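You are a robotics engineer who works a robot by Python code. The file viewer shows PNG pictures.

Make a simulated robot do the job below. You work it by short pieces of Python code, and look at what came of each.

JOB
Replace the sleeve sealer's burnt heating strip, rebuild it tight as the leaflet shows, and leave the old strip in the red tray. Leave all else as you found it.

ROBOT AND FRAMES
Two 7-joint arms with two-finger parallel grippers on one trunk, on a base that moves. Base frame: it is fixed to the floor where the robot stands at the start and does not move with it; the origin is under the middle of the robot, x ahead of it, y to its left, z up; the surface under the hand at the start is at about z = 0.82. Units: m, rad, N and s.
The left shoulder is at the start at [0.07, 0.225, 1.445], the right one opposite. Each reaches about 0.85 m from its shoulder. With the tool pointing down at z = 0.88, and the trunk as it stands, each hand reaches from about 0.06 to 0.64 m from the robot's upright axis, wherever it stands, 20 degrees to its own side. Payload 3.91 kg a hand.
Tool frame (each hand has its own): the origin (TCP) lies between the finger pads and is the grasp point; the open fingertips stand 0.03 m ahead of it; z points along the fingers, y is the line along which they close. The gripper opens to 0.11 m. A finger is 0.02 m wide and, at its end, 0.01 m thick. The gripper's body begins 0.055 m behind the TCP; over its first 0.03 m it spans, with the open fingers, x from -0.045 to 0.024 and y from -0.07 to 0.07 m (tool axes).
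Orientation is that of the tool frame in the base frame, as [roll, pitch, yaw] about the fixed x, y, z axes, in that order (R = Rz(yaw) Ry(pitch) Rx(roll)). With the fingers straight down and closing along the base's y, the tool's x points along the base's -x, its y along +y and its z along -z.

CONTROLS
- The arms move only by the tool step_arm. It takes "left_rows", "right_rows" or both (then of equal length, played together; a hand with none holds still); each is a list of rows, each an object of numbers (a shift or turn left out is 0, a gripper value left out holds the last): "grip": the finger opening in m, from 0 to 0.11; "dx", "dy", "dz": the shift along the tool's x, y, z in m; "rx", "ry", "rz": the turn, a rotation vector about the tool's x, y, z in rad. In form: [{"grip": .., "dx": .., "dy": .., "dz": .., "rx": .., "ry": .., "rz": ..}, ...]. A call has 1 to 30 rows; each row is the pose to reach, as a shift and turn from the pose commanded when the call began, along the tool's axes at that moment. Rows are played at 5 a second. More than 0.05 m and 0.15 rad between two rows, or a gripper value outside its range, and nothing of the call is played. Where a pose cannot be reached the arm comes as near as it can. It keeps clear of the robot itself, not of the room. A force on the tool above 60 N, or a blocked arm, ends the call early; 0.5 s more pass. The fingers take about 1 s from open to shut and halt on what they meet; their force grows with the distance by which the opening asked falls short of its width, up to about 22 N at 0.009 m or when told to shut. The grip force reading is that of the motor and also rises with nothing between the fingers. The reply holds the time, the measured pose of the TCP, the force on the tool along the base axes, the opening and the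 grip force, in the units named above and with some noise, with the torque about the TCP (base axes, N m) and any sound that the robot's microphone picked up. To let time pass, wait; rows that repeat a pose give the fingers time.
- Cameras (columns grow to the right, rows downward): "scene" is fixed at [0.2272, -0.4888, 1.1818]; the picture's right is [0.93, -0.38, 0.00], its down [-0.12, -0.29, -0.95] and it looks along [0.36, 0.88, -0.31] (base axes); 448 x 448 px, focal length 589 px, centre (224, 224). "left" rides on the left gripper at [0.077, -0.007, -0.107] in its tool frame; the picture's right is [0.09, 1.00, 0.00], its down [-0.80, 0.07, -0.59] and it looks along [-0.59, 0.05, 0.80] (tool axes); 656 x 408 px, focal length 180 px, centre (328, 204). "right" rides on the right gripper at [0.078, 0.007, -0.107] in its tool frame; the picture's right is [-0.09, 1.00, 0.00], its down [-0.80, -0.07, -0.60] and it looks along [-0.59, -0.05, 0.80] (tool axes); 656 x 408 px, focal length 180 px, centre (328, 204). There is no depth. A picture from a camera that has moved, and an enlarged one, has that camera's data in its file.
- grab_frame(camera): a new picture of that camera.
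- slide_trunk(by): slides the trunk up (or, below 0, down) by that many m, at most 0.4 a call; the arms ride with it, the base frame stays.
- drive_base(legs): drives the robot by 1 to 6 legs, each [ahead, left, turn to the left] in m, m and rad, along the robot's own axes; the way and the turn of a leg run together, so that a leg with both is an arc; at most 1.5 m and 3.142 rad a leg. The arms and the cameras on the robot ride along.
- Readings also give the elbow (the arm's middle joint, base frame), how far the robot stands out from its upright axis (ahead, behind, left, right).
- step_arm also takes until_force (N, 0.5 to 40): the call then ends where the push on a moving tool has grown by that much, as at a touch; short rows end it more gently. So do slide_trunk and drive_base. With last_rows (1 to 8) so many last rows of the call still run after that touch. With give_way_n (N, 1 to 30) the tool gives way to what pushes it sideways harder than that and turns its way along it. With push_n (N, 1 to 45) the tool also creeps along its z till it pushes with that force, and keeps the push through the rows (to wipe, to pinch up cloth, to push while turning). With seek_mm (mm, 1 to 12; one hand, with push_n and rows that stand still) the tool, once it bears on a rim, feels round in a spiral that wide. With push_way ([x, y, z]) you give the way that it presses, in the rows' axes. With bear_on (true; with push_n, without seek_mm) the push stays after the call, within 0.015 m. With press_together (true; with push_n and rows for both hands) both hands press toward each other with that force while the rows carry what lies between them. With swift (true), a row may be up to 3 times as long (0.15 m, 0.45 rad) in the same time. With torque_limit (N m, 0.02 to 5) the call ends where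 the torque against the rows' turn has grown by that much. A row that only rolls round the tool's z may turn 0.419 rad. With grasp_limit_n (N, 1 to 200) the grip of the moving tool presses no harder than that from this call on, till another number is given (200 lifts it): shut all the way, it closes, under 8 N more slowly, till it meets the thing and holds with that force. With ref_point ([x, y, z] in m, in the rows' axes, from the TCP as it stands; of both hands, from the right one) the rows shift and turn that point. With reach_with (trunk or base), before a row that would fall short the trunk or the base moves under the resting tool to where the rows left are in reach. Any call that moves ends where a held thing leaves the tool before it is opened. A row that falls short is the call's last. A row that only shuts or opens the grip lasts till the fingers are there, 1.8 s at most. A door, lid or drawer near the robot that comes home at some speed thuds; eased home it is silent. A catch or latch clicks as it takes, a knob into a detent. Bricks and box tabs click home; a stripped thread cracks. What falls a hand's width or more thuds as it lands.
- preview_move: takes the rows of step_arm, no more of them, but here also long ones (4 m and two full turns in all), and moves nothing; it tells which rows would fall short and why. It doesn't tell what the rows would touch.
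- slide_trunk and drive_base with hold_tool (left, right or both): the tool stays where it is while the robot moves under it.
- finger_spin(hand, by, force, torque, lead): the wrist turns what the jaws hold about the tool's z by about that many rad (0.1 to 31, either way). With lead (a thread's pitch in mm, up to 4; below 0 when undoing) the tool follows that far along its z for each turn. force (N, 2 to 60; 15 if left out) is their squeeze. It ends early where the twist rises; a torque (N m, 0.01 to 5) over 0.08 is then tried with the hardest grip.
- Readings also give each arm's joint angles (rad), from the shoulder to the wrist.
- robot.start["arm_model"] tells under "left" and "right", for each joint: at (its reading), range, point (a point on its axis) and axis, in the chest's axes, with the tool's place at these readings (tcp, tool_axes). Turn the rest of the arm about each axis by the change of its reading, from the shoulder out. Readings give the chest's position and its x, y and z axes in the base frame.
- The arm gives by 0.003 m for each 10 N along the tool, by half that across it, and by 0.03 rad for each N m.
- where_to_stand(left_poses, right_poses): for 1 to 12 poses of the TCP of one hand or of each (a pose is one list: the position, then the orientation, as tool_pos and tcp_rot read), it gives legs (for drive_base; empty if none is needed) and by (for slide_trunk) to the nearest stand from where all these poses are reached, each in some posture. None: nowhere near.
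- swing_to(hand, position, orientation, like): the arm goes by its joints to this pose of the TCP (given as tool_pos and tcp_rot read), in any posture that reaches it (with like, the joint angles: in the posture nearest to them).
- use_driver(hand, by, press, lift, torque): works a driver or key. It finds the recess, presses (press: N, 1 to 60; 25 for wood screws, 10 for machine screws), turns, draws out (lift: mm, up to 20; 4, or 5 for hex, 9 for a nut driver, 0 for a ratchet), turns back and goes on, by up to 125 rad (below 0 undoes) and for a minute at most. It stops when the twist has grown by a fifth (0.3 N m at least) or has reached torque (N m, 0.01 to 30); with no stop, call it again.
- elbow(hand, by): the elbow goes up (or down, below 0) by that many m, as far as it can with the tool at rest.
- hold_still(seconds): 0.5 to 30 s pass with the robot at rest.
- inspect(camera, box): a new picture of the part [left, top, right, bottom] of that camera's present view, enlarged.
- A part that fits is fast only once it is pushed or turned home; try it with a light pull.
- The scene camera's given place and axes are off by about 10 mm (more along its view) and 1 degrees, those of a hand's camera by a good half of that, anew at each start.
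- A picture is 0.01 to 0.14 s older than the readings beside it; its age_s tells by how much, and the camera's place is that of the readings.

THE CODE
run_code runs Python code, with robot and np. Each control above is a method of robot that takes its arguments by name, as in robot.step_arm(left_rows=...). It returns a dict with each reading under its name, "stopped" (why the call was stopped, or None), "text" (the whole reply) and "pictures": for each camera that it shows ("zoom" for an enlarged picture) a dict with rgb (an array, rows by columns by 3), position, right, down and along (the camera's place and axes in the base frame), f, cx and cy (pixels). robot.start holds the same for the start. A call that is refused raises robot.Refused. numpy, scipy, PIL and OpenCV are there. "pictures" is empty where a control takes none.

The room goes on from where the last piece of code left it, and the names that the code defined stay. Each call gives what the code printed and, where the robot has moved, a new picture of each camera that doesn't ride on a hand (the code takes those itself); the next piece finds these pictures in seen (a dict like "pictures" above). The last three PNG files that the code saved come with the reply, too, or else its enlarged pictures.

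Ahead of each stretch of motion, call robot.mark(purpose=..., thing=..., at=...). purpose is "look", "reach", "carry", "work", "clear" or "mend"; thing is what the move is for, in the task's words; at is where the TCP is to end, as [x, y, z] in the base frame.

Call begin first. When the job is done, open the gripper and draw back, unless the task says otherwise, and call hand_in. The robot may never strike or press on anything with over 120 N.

Request:
begin()

```text
The code runs in /workdir/runs/start0.
clock: 0.0
left_tool_pos: [0.4717, 0.3873, 1.0308]
left_tcp_rot: [-3.14, -0.001, 3.141]
left_ft_force: [0.2, -0.7, 0.4]
left_torque: [0.02, -0.01, -0.02]
left_grip_width: 0.1101
left_grasp_force: 0.0
left_joint angles: [0.166, 0.155, 0.222, 1.611, 0.463, -1.831, -0.695]
left_elbow: [0.1401, 0.2741, 1.1565]
right_tool_pos: [0.443, -0.0281, 1.028]
right_tcp_rot: [-3.139, -0.001, -3.141]
right_ft_force: [0.5, -0.4, -0.3]
right_torque: [-0.01, -0.01, -0.01]
right_grip_width: 0.1101
right_grasp_force: 0.1
right_joint angles: [0.133, -0.063, -0.494, 1.67, 0.03, -1.813, 0.468]
right_elbow: [0.1258, -0.2001, 1.1504]
trunk travel left (down, up): [-0.94, 0.0]
robot x, y, heading: [-0.002, -0.0002, -0.002]
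stands out: [0.524, 0.265, 0.457, 0.283]
chest position: [0.0047, 0.0006, 1.4443]
chest axes: [[1.0, 0.0, -0.0033], [0.0, 1.0, -0.0012], [0.0033, 0.0012, 1.0]]
at 0 s; pictures: scene
```

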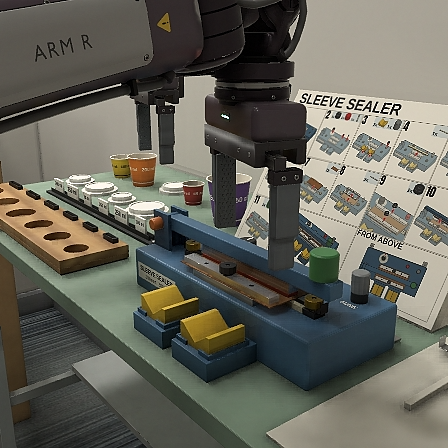

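```python
from PIL import Image
import json
def sv(p,name,scale=1):
    im=Image.fromarray(np.asarray(p['rgb']).astype(np.uint8))
    if scale!=1: im=im.resize((int(im.width*scale),int(im.height*scale)),Image.LANCZOS)
    im.save(name)
print(robot.start.keys())
print(robot.start['arm_model'])
L=robot.grab_frame(camera='left'); R=robot.grab_frame(camera='right')
print(L['text']);print(L['pictures'].keys())
pl=L['pictures']['left'];pr=R['pictures']['right']
sv(pl,'l.png',2);sv(pr,'r.png',2)
z=robot.inspect(camera='scene',box=[224,80,448,304])
print(z['pictures'].keys(), z['pictures']['zoom']['rgb'].shape)
sv(z['pictures']['zoom'],'z.png')
```

```text
dict_keys(['stopped', 'text', 'clock', 'left_tool_pos', 'left_tcp_rot', 'left_ft_force', 'left_torque', 'left_grip_width', 'left_grasp_force', 'left_joint angles', 'left_elbow', 'right_tool_pos', 'right_tcp_rot', 'right_ft_force', 'right_torque', 'right_grip_width', 'right_grasp_force', 'right_joint angles', 'right_elbow', 'trunk travel left (down, up)', 'robot x, y, heading', 'stands out', 'chest position', 'chest axes', 'pictures', 'arm_model'])
{'left': {'at': [0.16563, 0.15568, 0.22148, 1.61007, 0.46286, -1.8312, -0.69534], 'range': [[-1.15192, 2.96706], [-0.40143, 2.56563], [-2.56563, 2.56563], [0.03491, 2.51327], [-1.46608, 1.46608], [-2.00713, 2.00713], [-3.00197, 3.00197]], 'point': [[0.0653, 0.1533, 0.0006], [0.0653, 0.2233, 0.0007], [0.0802, 0.2373, -0.087], [0.1342, 0.2745, -0.2875], [0.4087, 0.3378, -0.2395], [0.4642, 0.3842, -0.2199], [0.4645, 0.3842, -0.2749]], 'axis': [[0.0, -1.0, -0.0012], [0.9858, -0.0002, 0.1681], [-0.166, -0.1562, 0.9737], [0.242, -0.9636, -0.1133], [-0.2035, -0.1646, 0.9651], [0.6402, -0.7682, 0.004], [-0.006, 0.0002, 1.0]], 'slides': [False, False, False, False, False, False, False], 'tcp':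 [0.4653, 0.3841, -0.4099], 'tool_axes': [[-1.0, 0.0005, -0.006], [0.0005, 1.0, -0.0002], [0.006, -0.0002, -1.0]]}, 'right': {'at': [0.1323, -0.06248, -0.4934, 1.66993, 0.0295, -1.81392, 0.4681], 'range': [[-1.15192, 2.96706], [-0.40143, 2.56563], [-2.56563, 2.56563], [0.03491, 2.51327], [-1.46608, 1.46608], [-2.00713, 2.00713], [-3.00197, 3.00197]], 'point': [[0.0653, -0.1567, 0.0002], [0.0653, -0.2267, 0.0001], [0.0774, -0.221, -0.0889], [0.1231, -0.1982, -0.2935], [0.37, -0.0638, -0.2428], [0.4349, -0.0309, -0.2243], [0.4352, -0.0308, -0.2793]], 'axis': [[0.0, -1.0, -0.0012], [-0.9908, 0.0002, -0.1351], [0.1348, 0.0636, -0.9888], [0.4768, -0.879, 0.0085], [0.2202, 0.1101, -0.9692], [0.4514, -0.8923, 0.0012], [0.0056, 0.0014, -1.0]], 'slides': [False, False, False, False, False, False, False], 'tcp': [0.436, -0.0306, -0.4143], 'tool_axes': [[-1.0, -0.0002, -0.0056], [-0.0002, 1.0, 0.0014], [0.0056, 0.0014, -1.0]]}}
taken
dict_keys(['left'])
dict_keys(['zoom']) (448, 448, 3)
at 0 s; pictures: l.png, r.png, z.png
```

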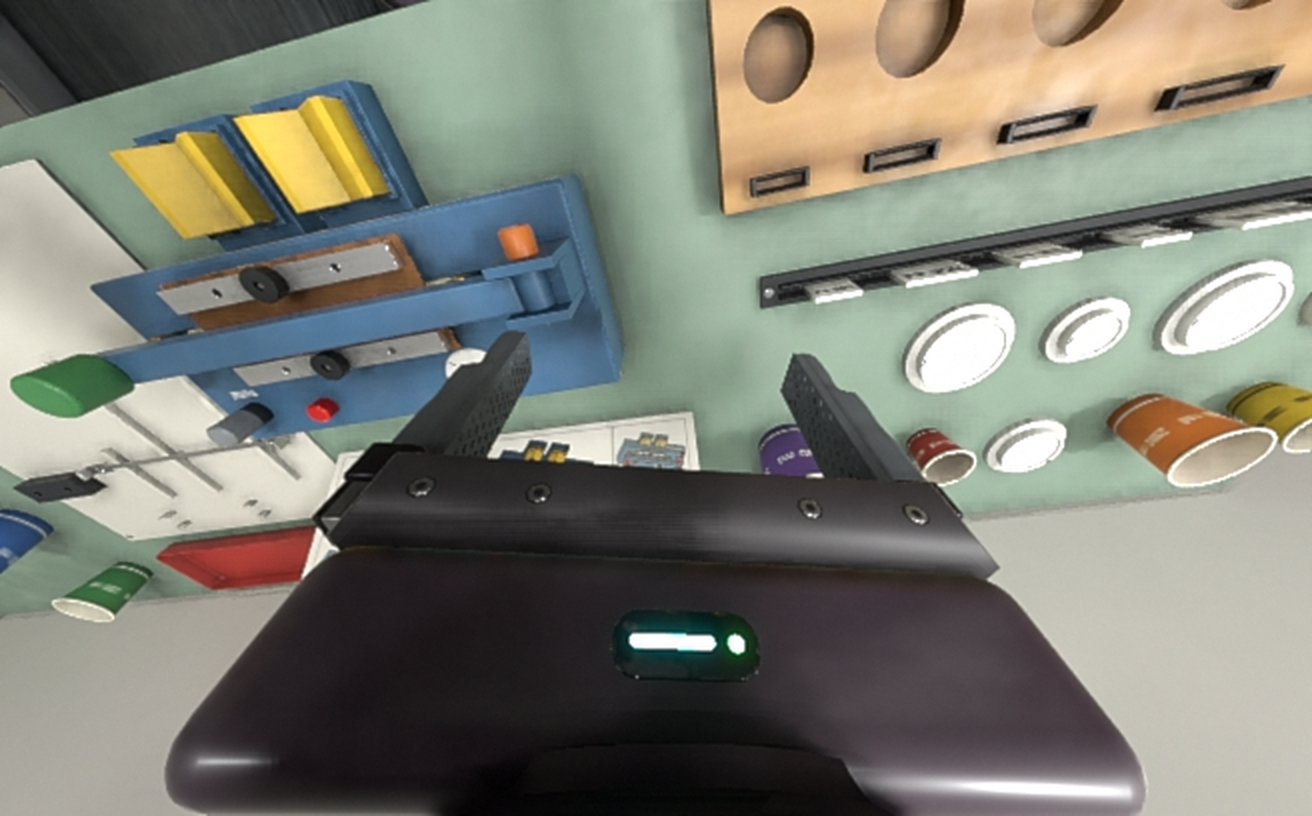

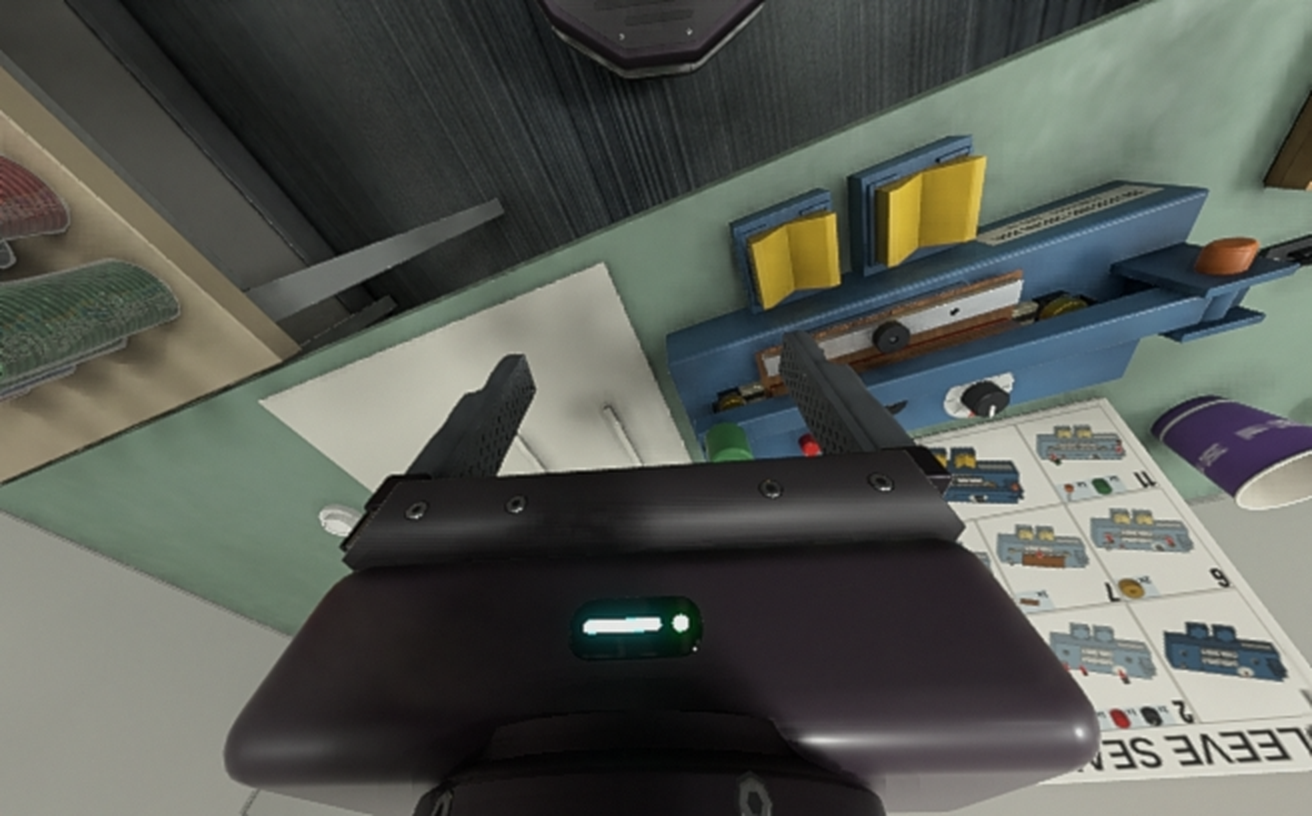

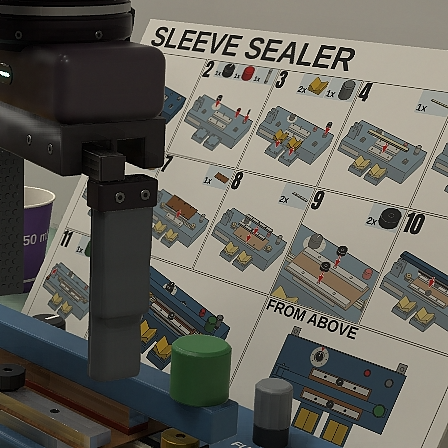

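```python
def zoom(cam,box,name=None,scale=2):
    z=robot.inspect(camera=cam,box=[int(b) for b in box])['pictures']['zoom']
    if name: sv(z,name,scale)
    return z
zoom('scene',[310,100,385,175],'a.png')
zoom('scene',[373,105,448,180],'b.png')
zoom('scene',[295,150,370,225],'c.png')
```

```text
at 0 s; pictures: a.png, b.png, c.png
```

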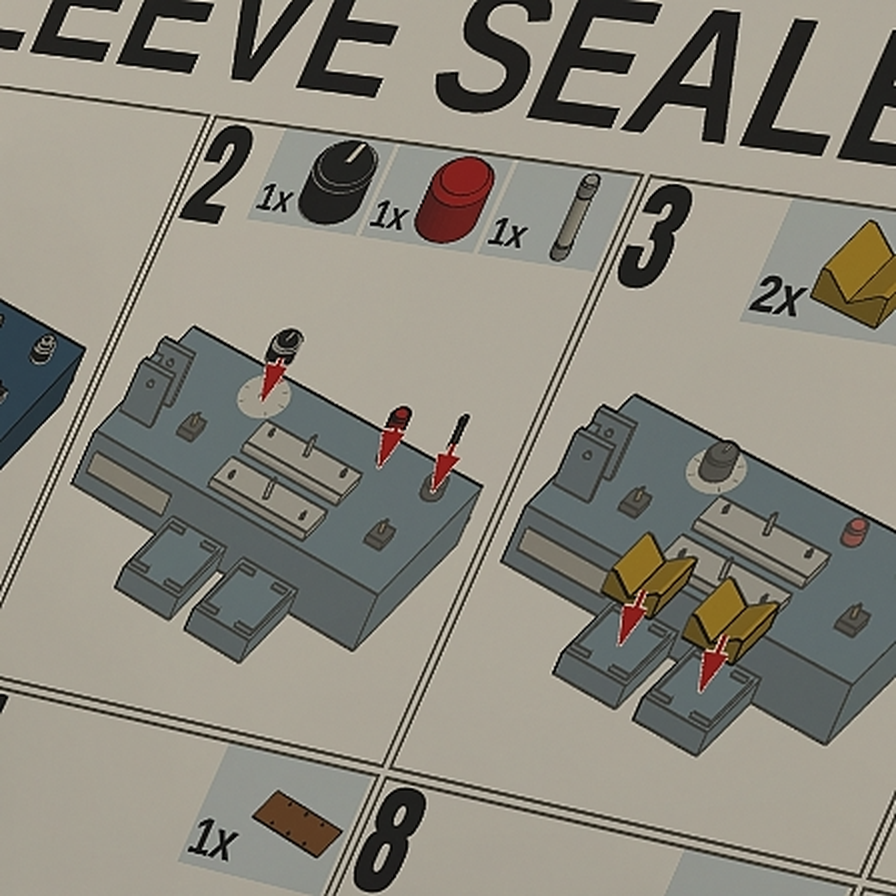

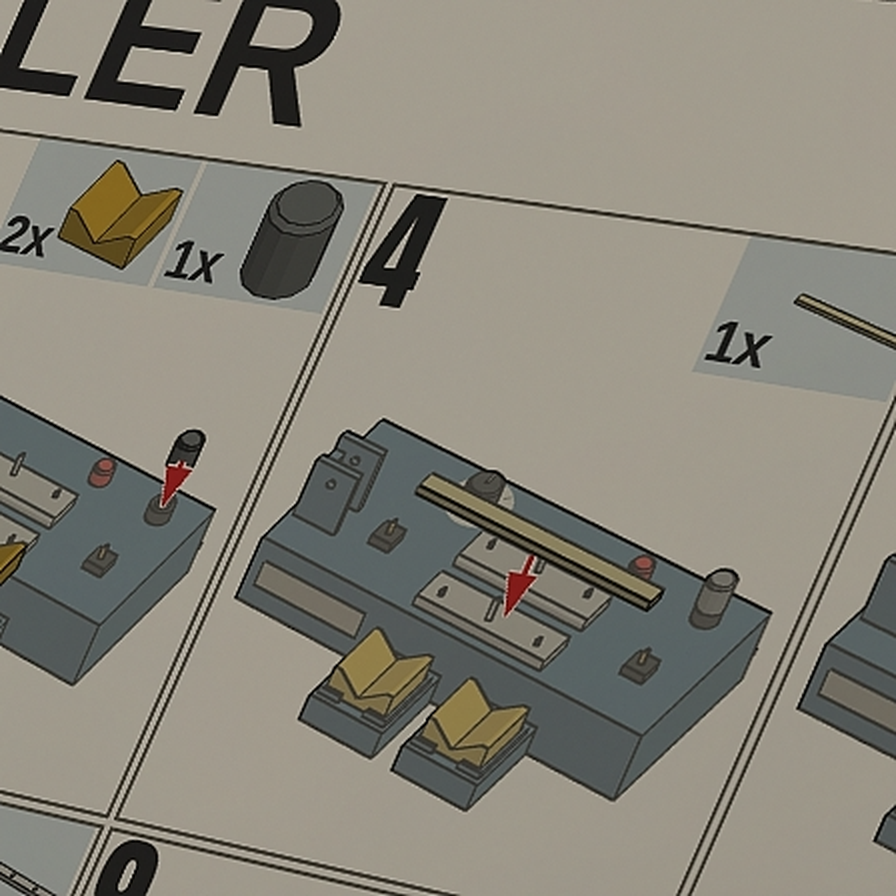

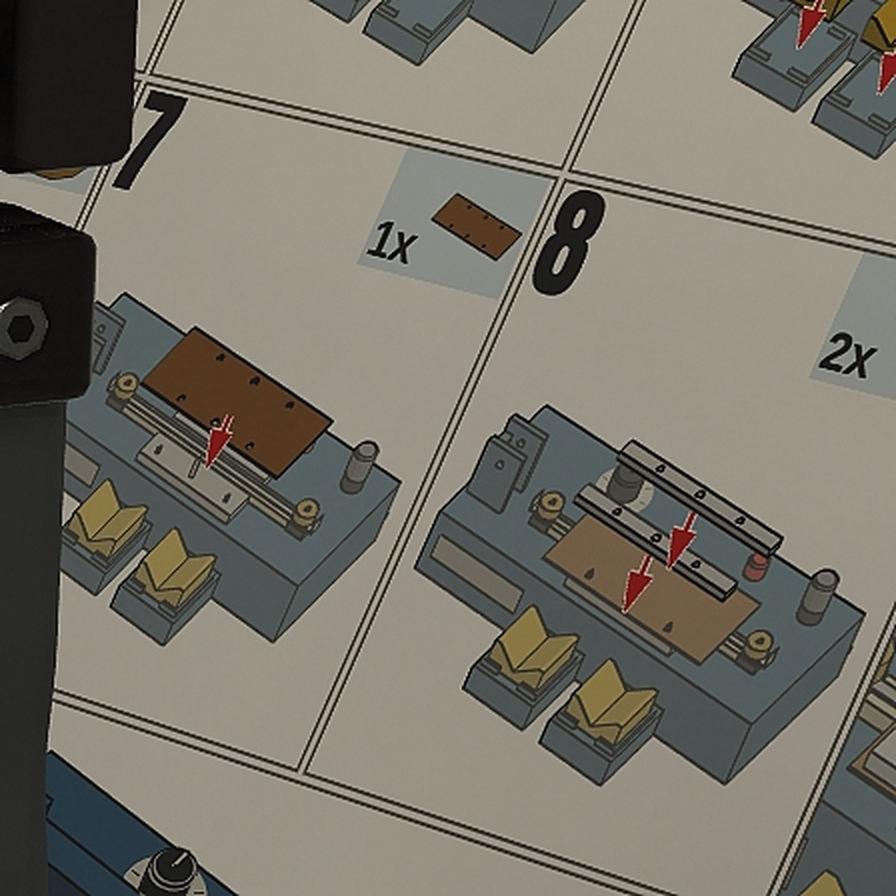

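```python
zoom('scene',[360,165,448,253],'a.png')
zoom('scene',[350,220,440,310],'b.png')
zoom('scene',[130,190,350,410],'c.png')
```

```text
at 0 s; pictures: a.png, b.png, c.png
```

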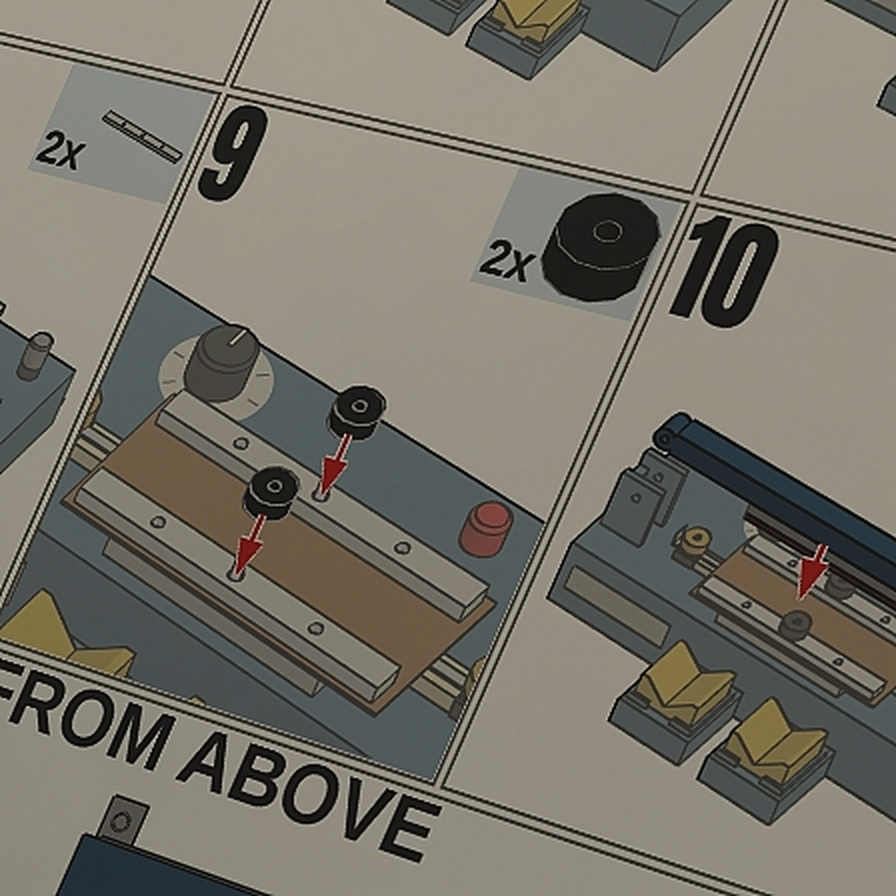

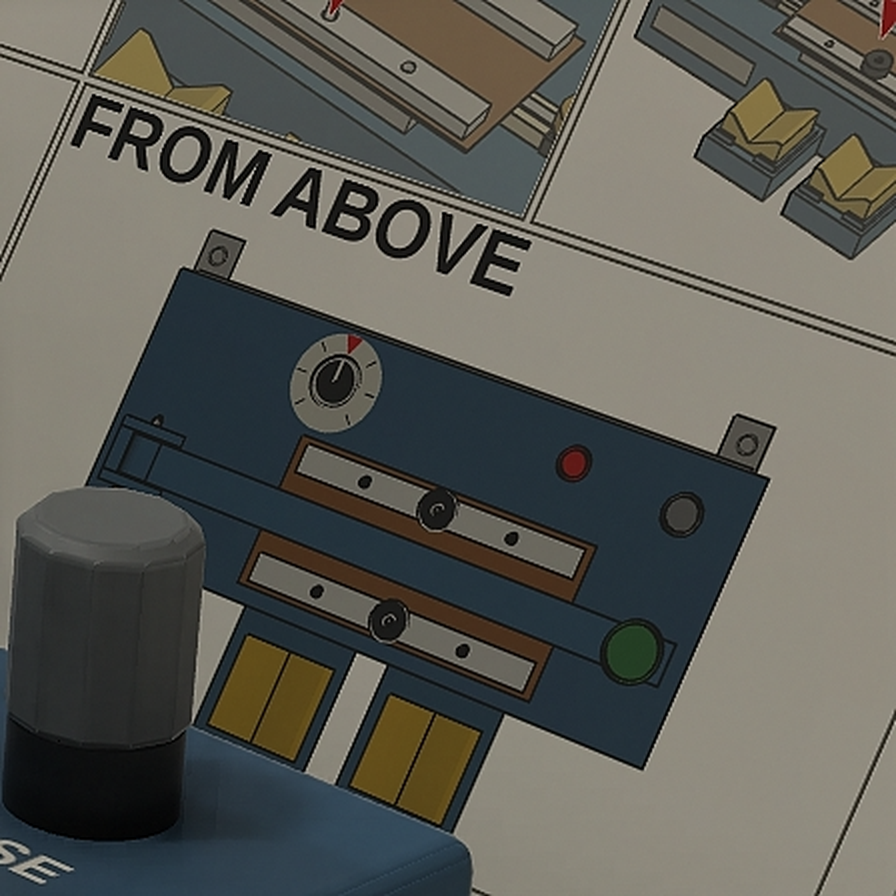

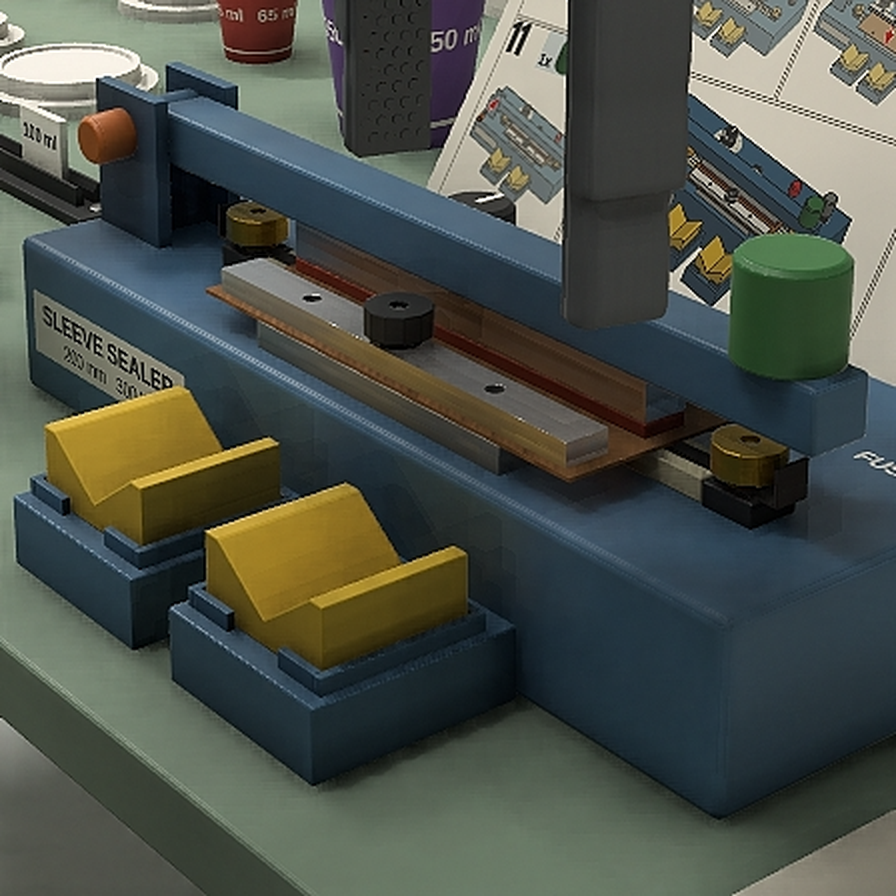

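```python
z=zoom('left',[0,150,200,330],'a.png');print(z['rgb'].shape)
zoom('left',[30,70,200,230],'b.png')
zoom('left',[170,70,330,210],'c.png')
```

```text
(408, 656, 3)
at 0 s; pictures: a.png, b.png, c.png
```

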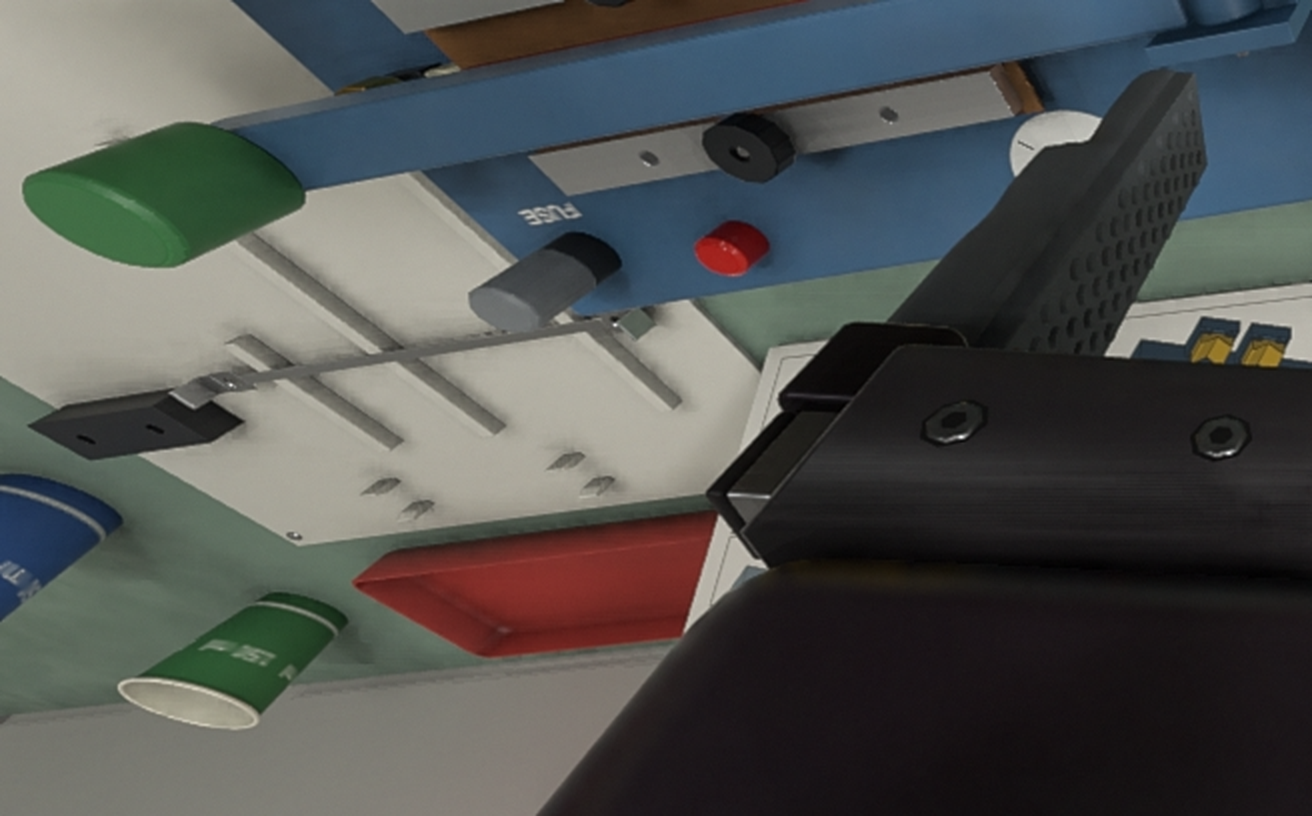

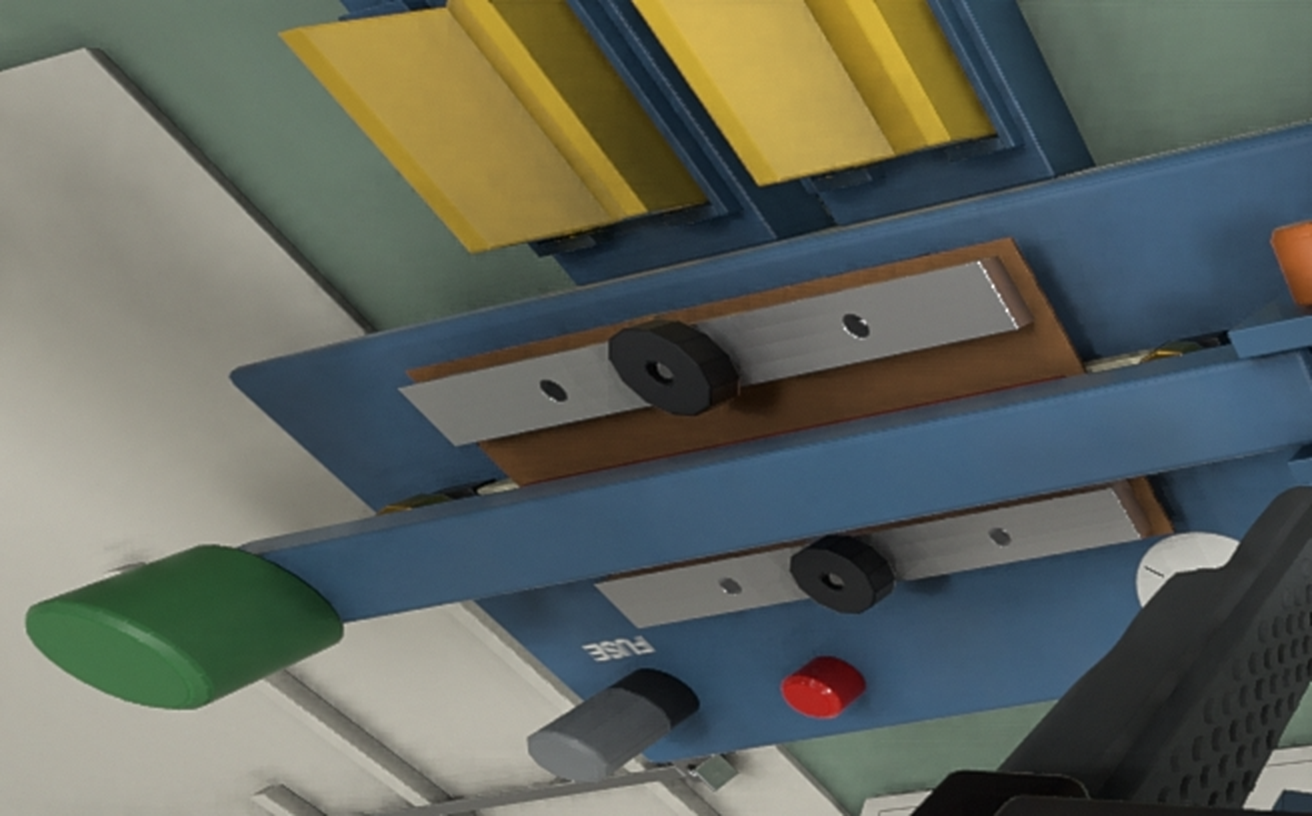

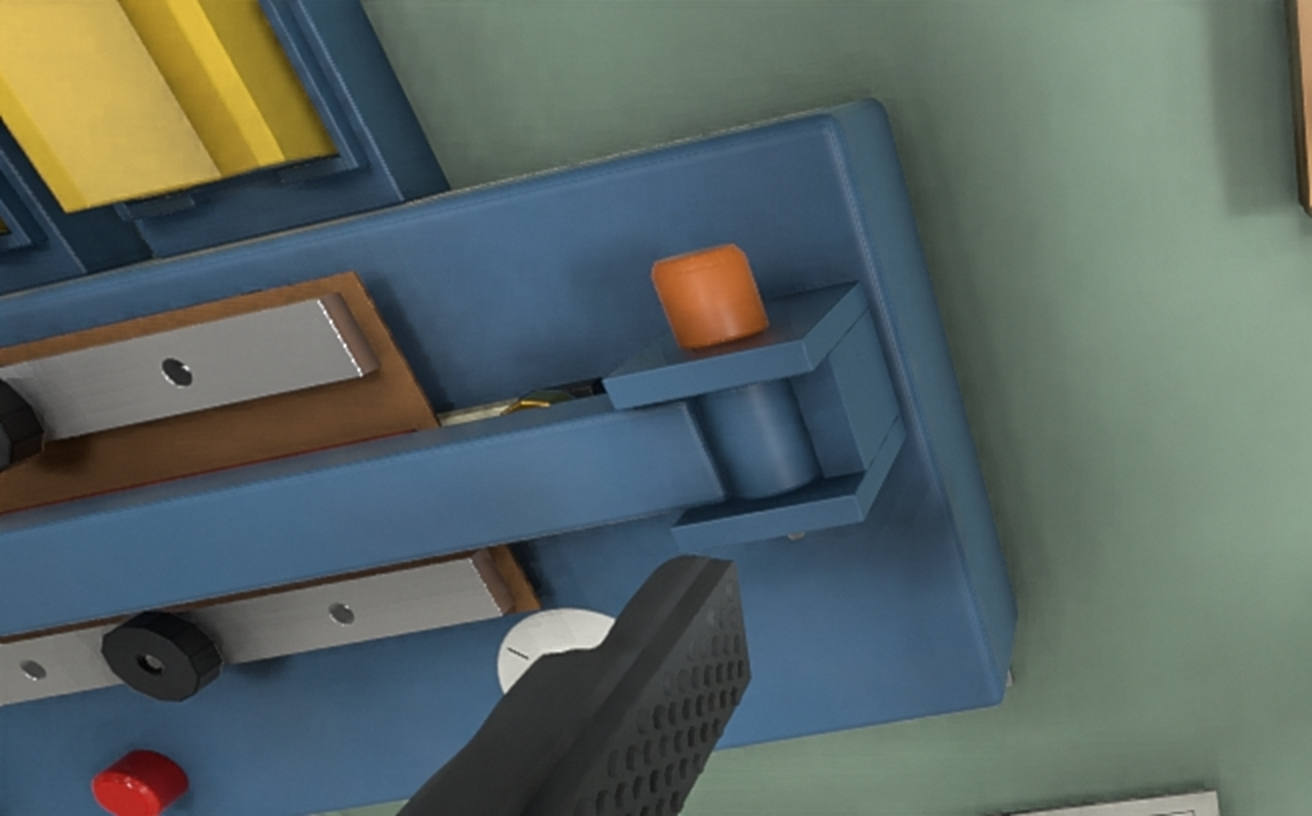

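```python
zoom('right',[500,195,600,260],'a.png')
zoom('right',[520,240,620,305],'b.png')
zoom('right',[470,110,656,225],'c.png')
```

```text
at 0 s; pictures: a.png, b.png, c.png
```

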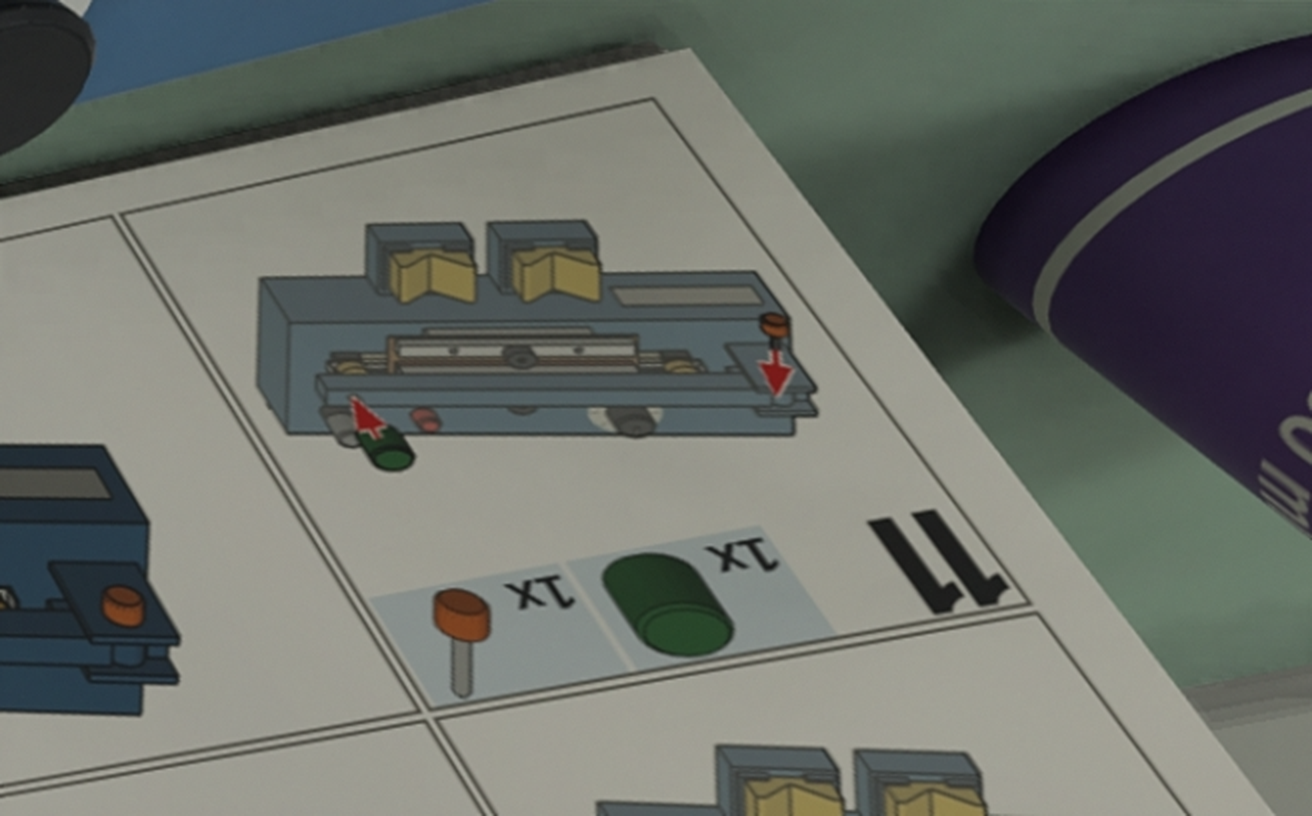

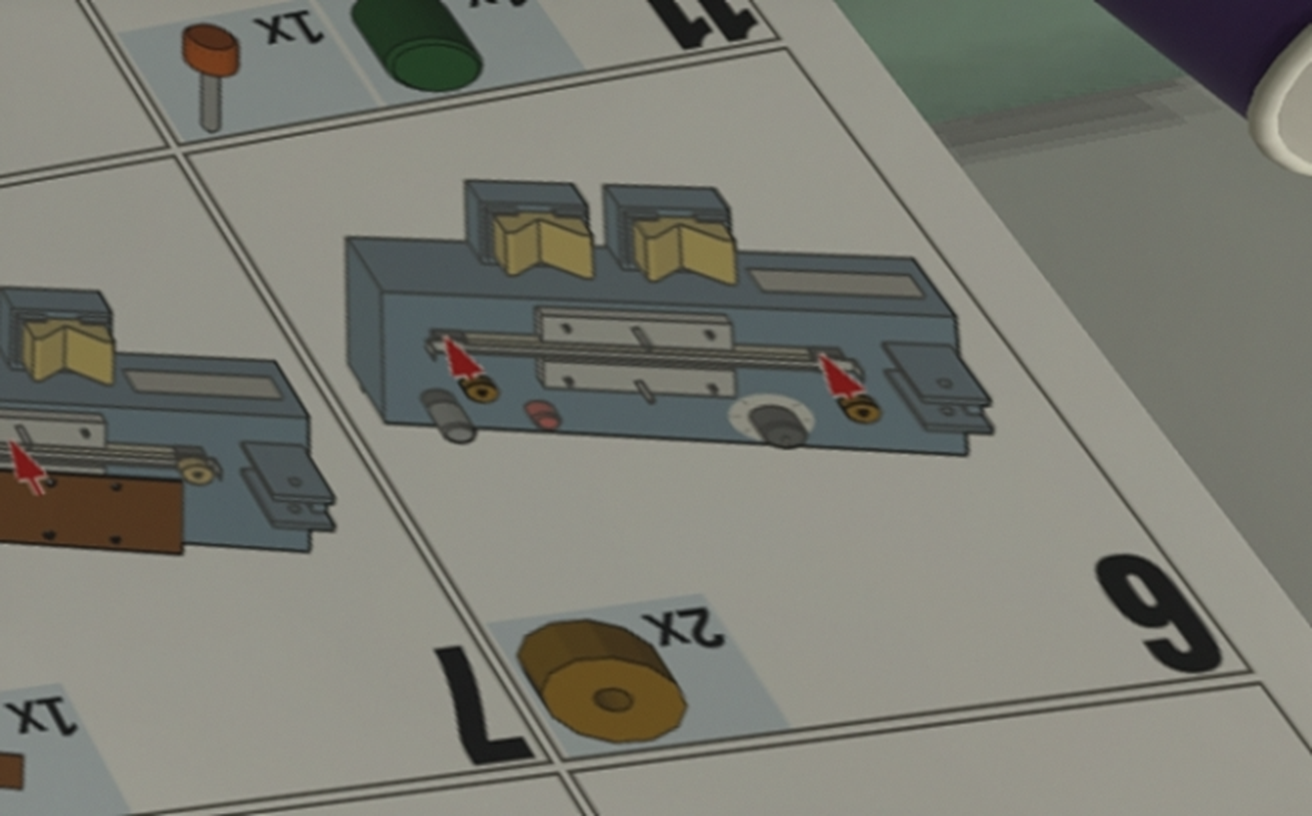

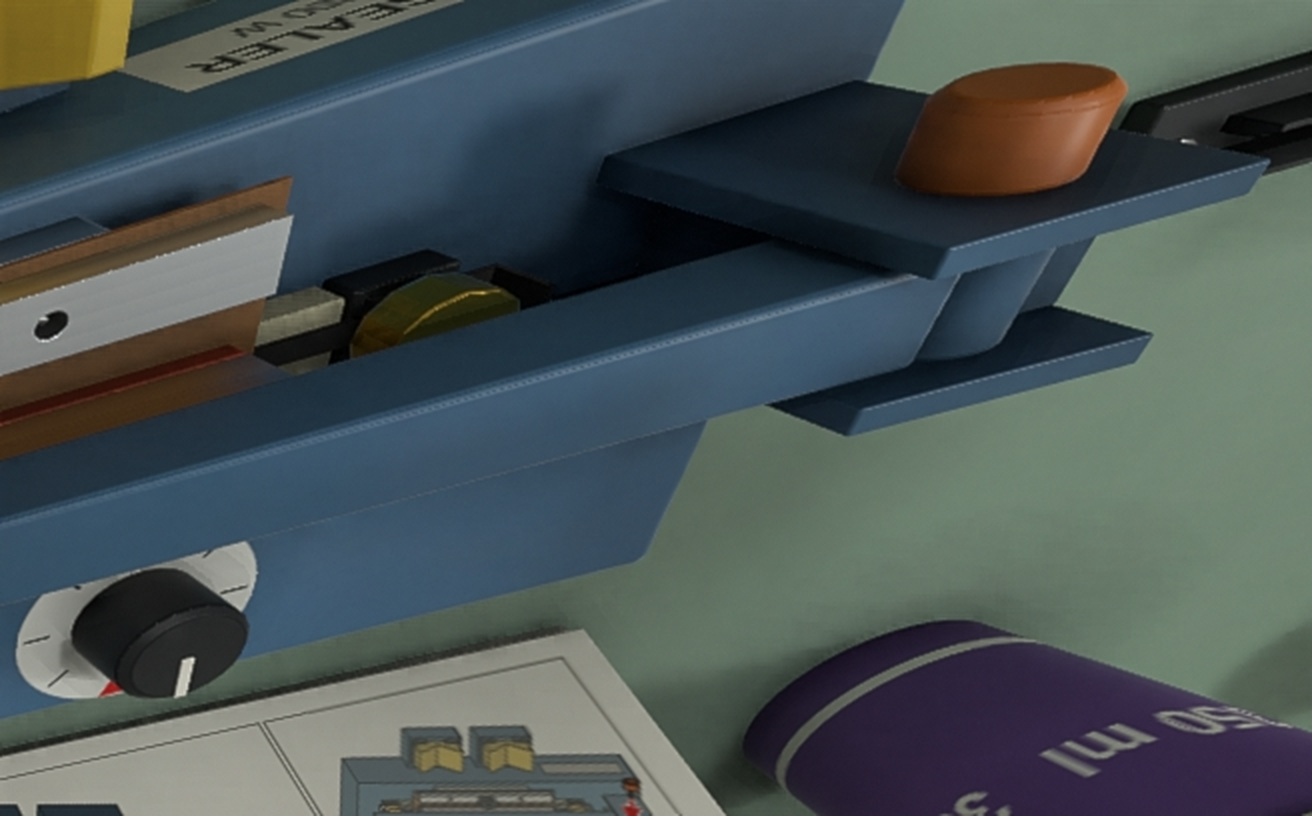

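```python
zoom('left',[0,200,110,270],'a.png')
zoom('left',[70,195,180,275],'b.png')
zoom('scene',[330,320,448,448],'c.png')
```

```text
at 0 s; pictures: a.png, b.png, c.png
```

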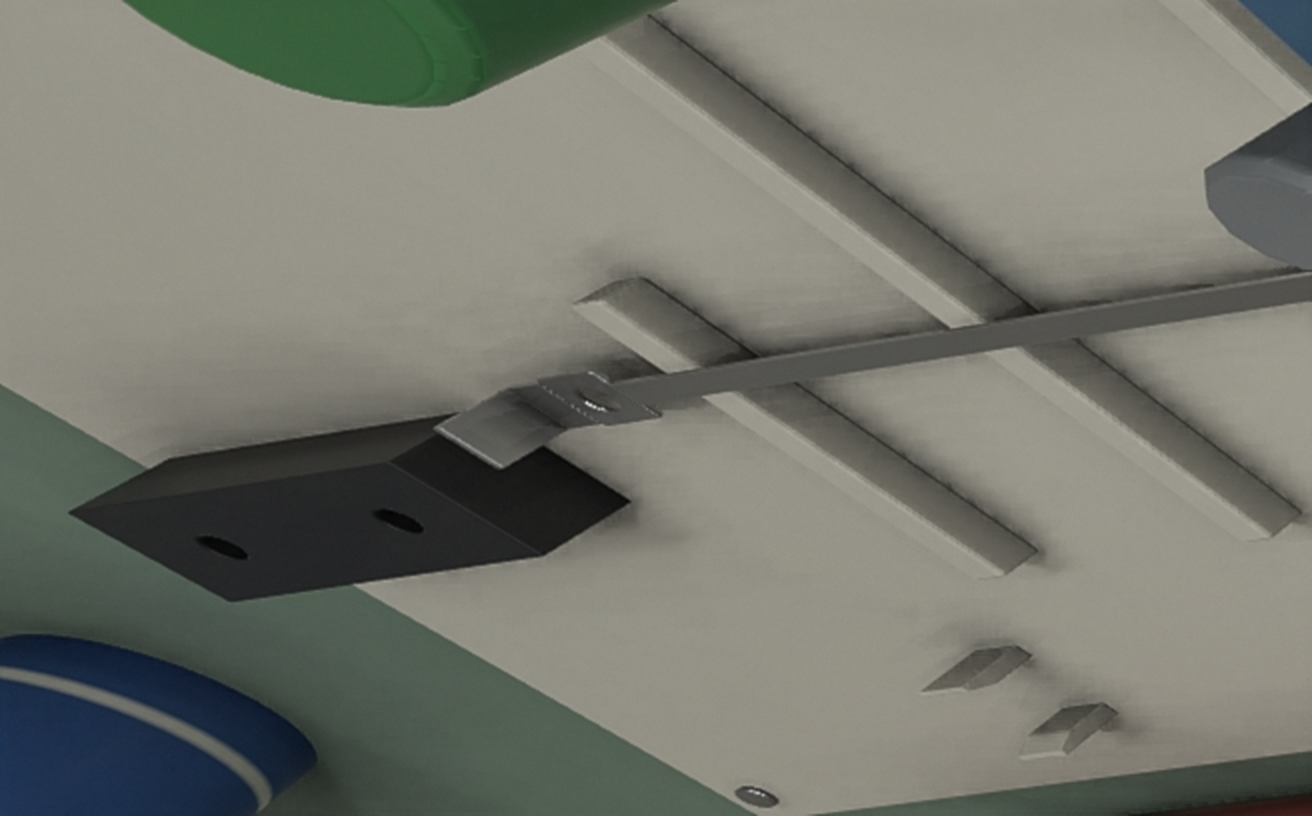

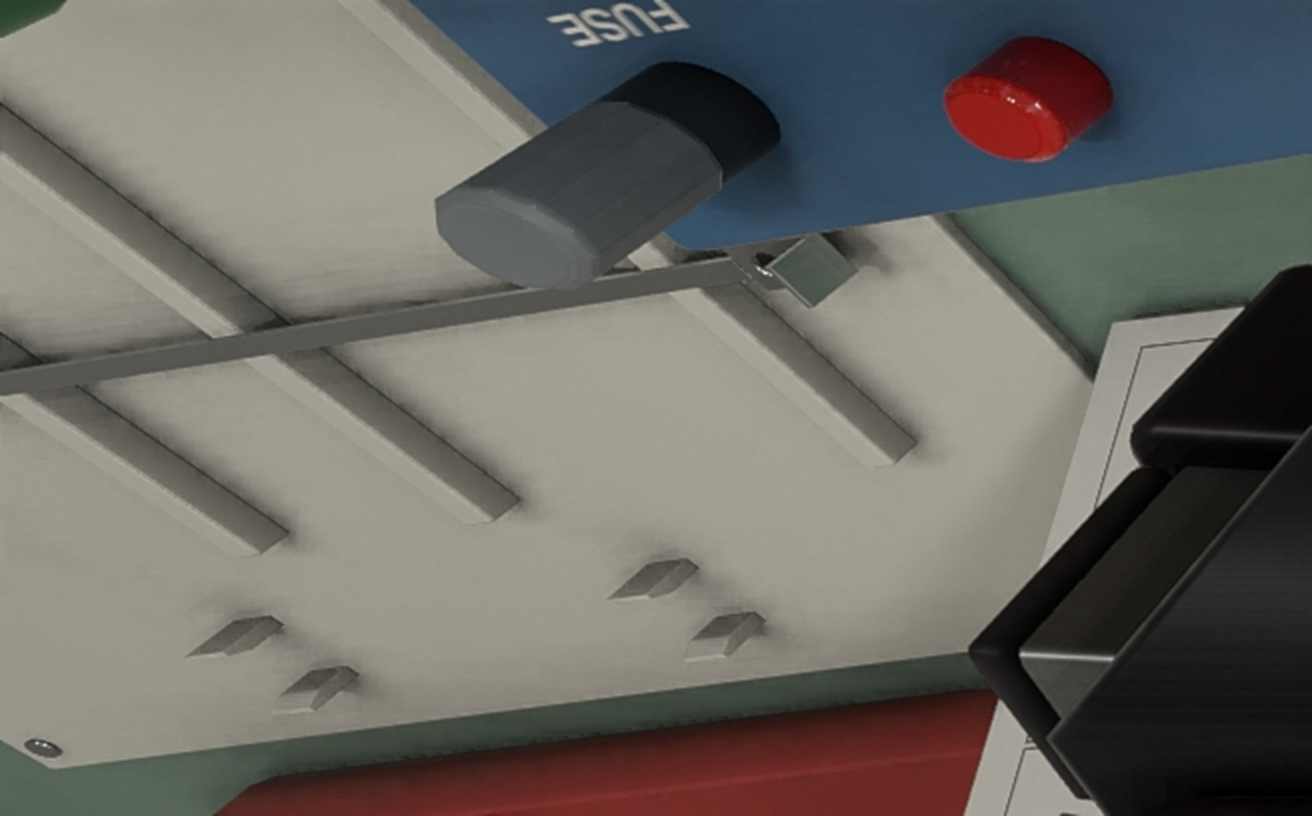

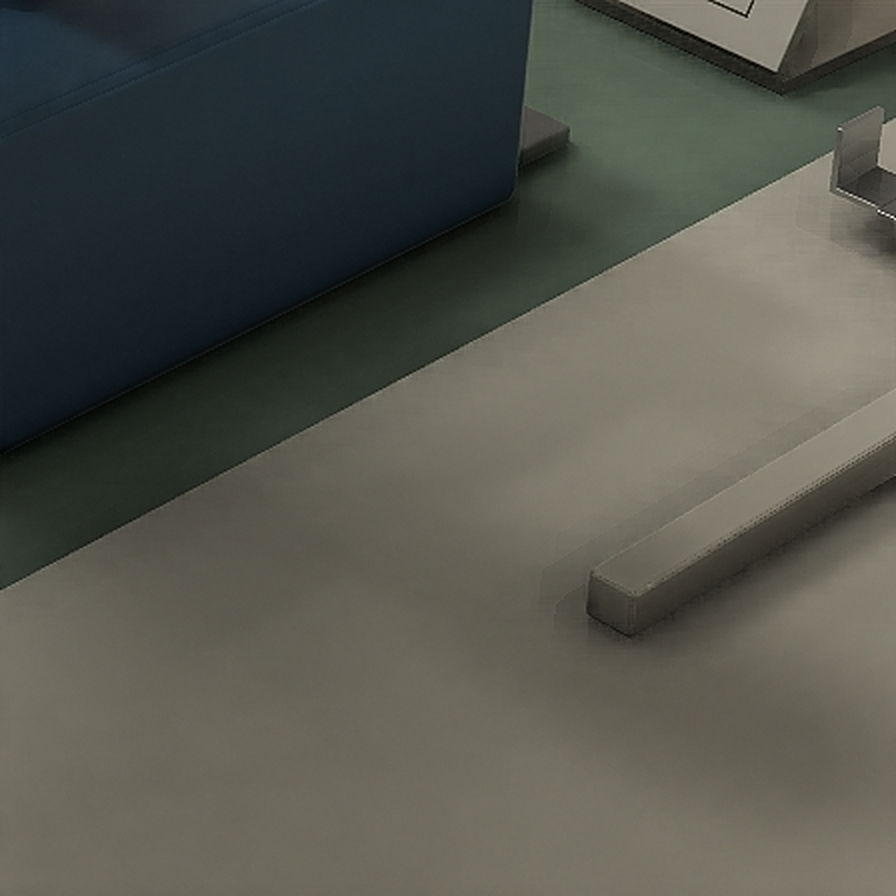

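```python
import cv2, time
from scipy.spatial.transform import Rotation as Rot
from scipy.optimize import least_squares
np.set_printoptions(precision=4,suppress=True,linewidth=160)
print({k:(v if k!='rgb' else v.shape) for k,v in pl.items()})
z=zoom('left',[0,0,164,102]); print({k:(v if k!='rgb' else v.shape) for k,v in z.items()})
z=zoom('left',[164,102,328,204]); print({k:(v if k!='rgb' else v.shape) for k,v in z.items()})
print(robot.start['pictures']['scene'].keys())
```

```text
{'position': array([0.3962, 0.3819, 1.1377]), 'right': array([-0.0879,  0.9962, -0.002 ]), 'down': array([0.8011, 0.072 , 0.5941]), 'along': array([ 0.592 ,  0.0506, -0.8043]), 'f': 180.0, 'cx': 328.0, 'cy': 204.0, 'age_s': 0.045, 'rgb': (408, 656, 3)}
{'position': array([0.3962, 0.3819, 1.1377]), 'right': array([-0.0879,  0.9962, -0.002 ]), 'down': array([0.8011, 0.072 , 0.5941]), 'along': array([ 0.592 ,  0.0506, -0.8043]), 'f': 720.0, 'cx': 1312.0, 'cy': 816.0, 'age_s': 0.045, 'rgb': (408, 656, 3)}
{'position': array([0.3962, 0.3819, 1.1377]), 'right': array([-0.0879,  0.9962, -0.002 ]), 'down': array([0.8011, 0.072 , 0.5941]), 'along': array([ 0.592 ,  0.0506, -0.8043]), 'f': 720.0, 'cx': 656.0, 'cy': 408.0, 'age_s': 0.045, 'rgb': (408, 656, 3)}
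dict_keys(['position', 'right', 'down', 'along', 'f', 'cx', 'cy', 'age_s', 'rgb'])
at 0 s; pictures: 020_zoom.png, 021_zoom.png
```

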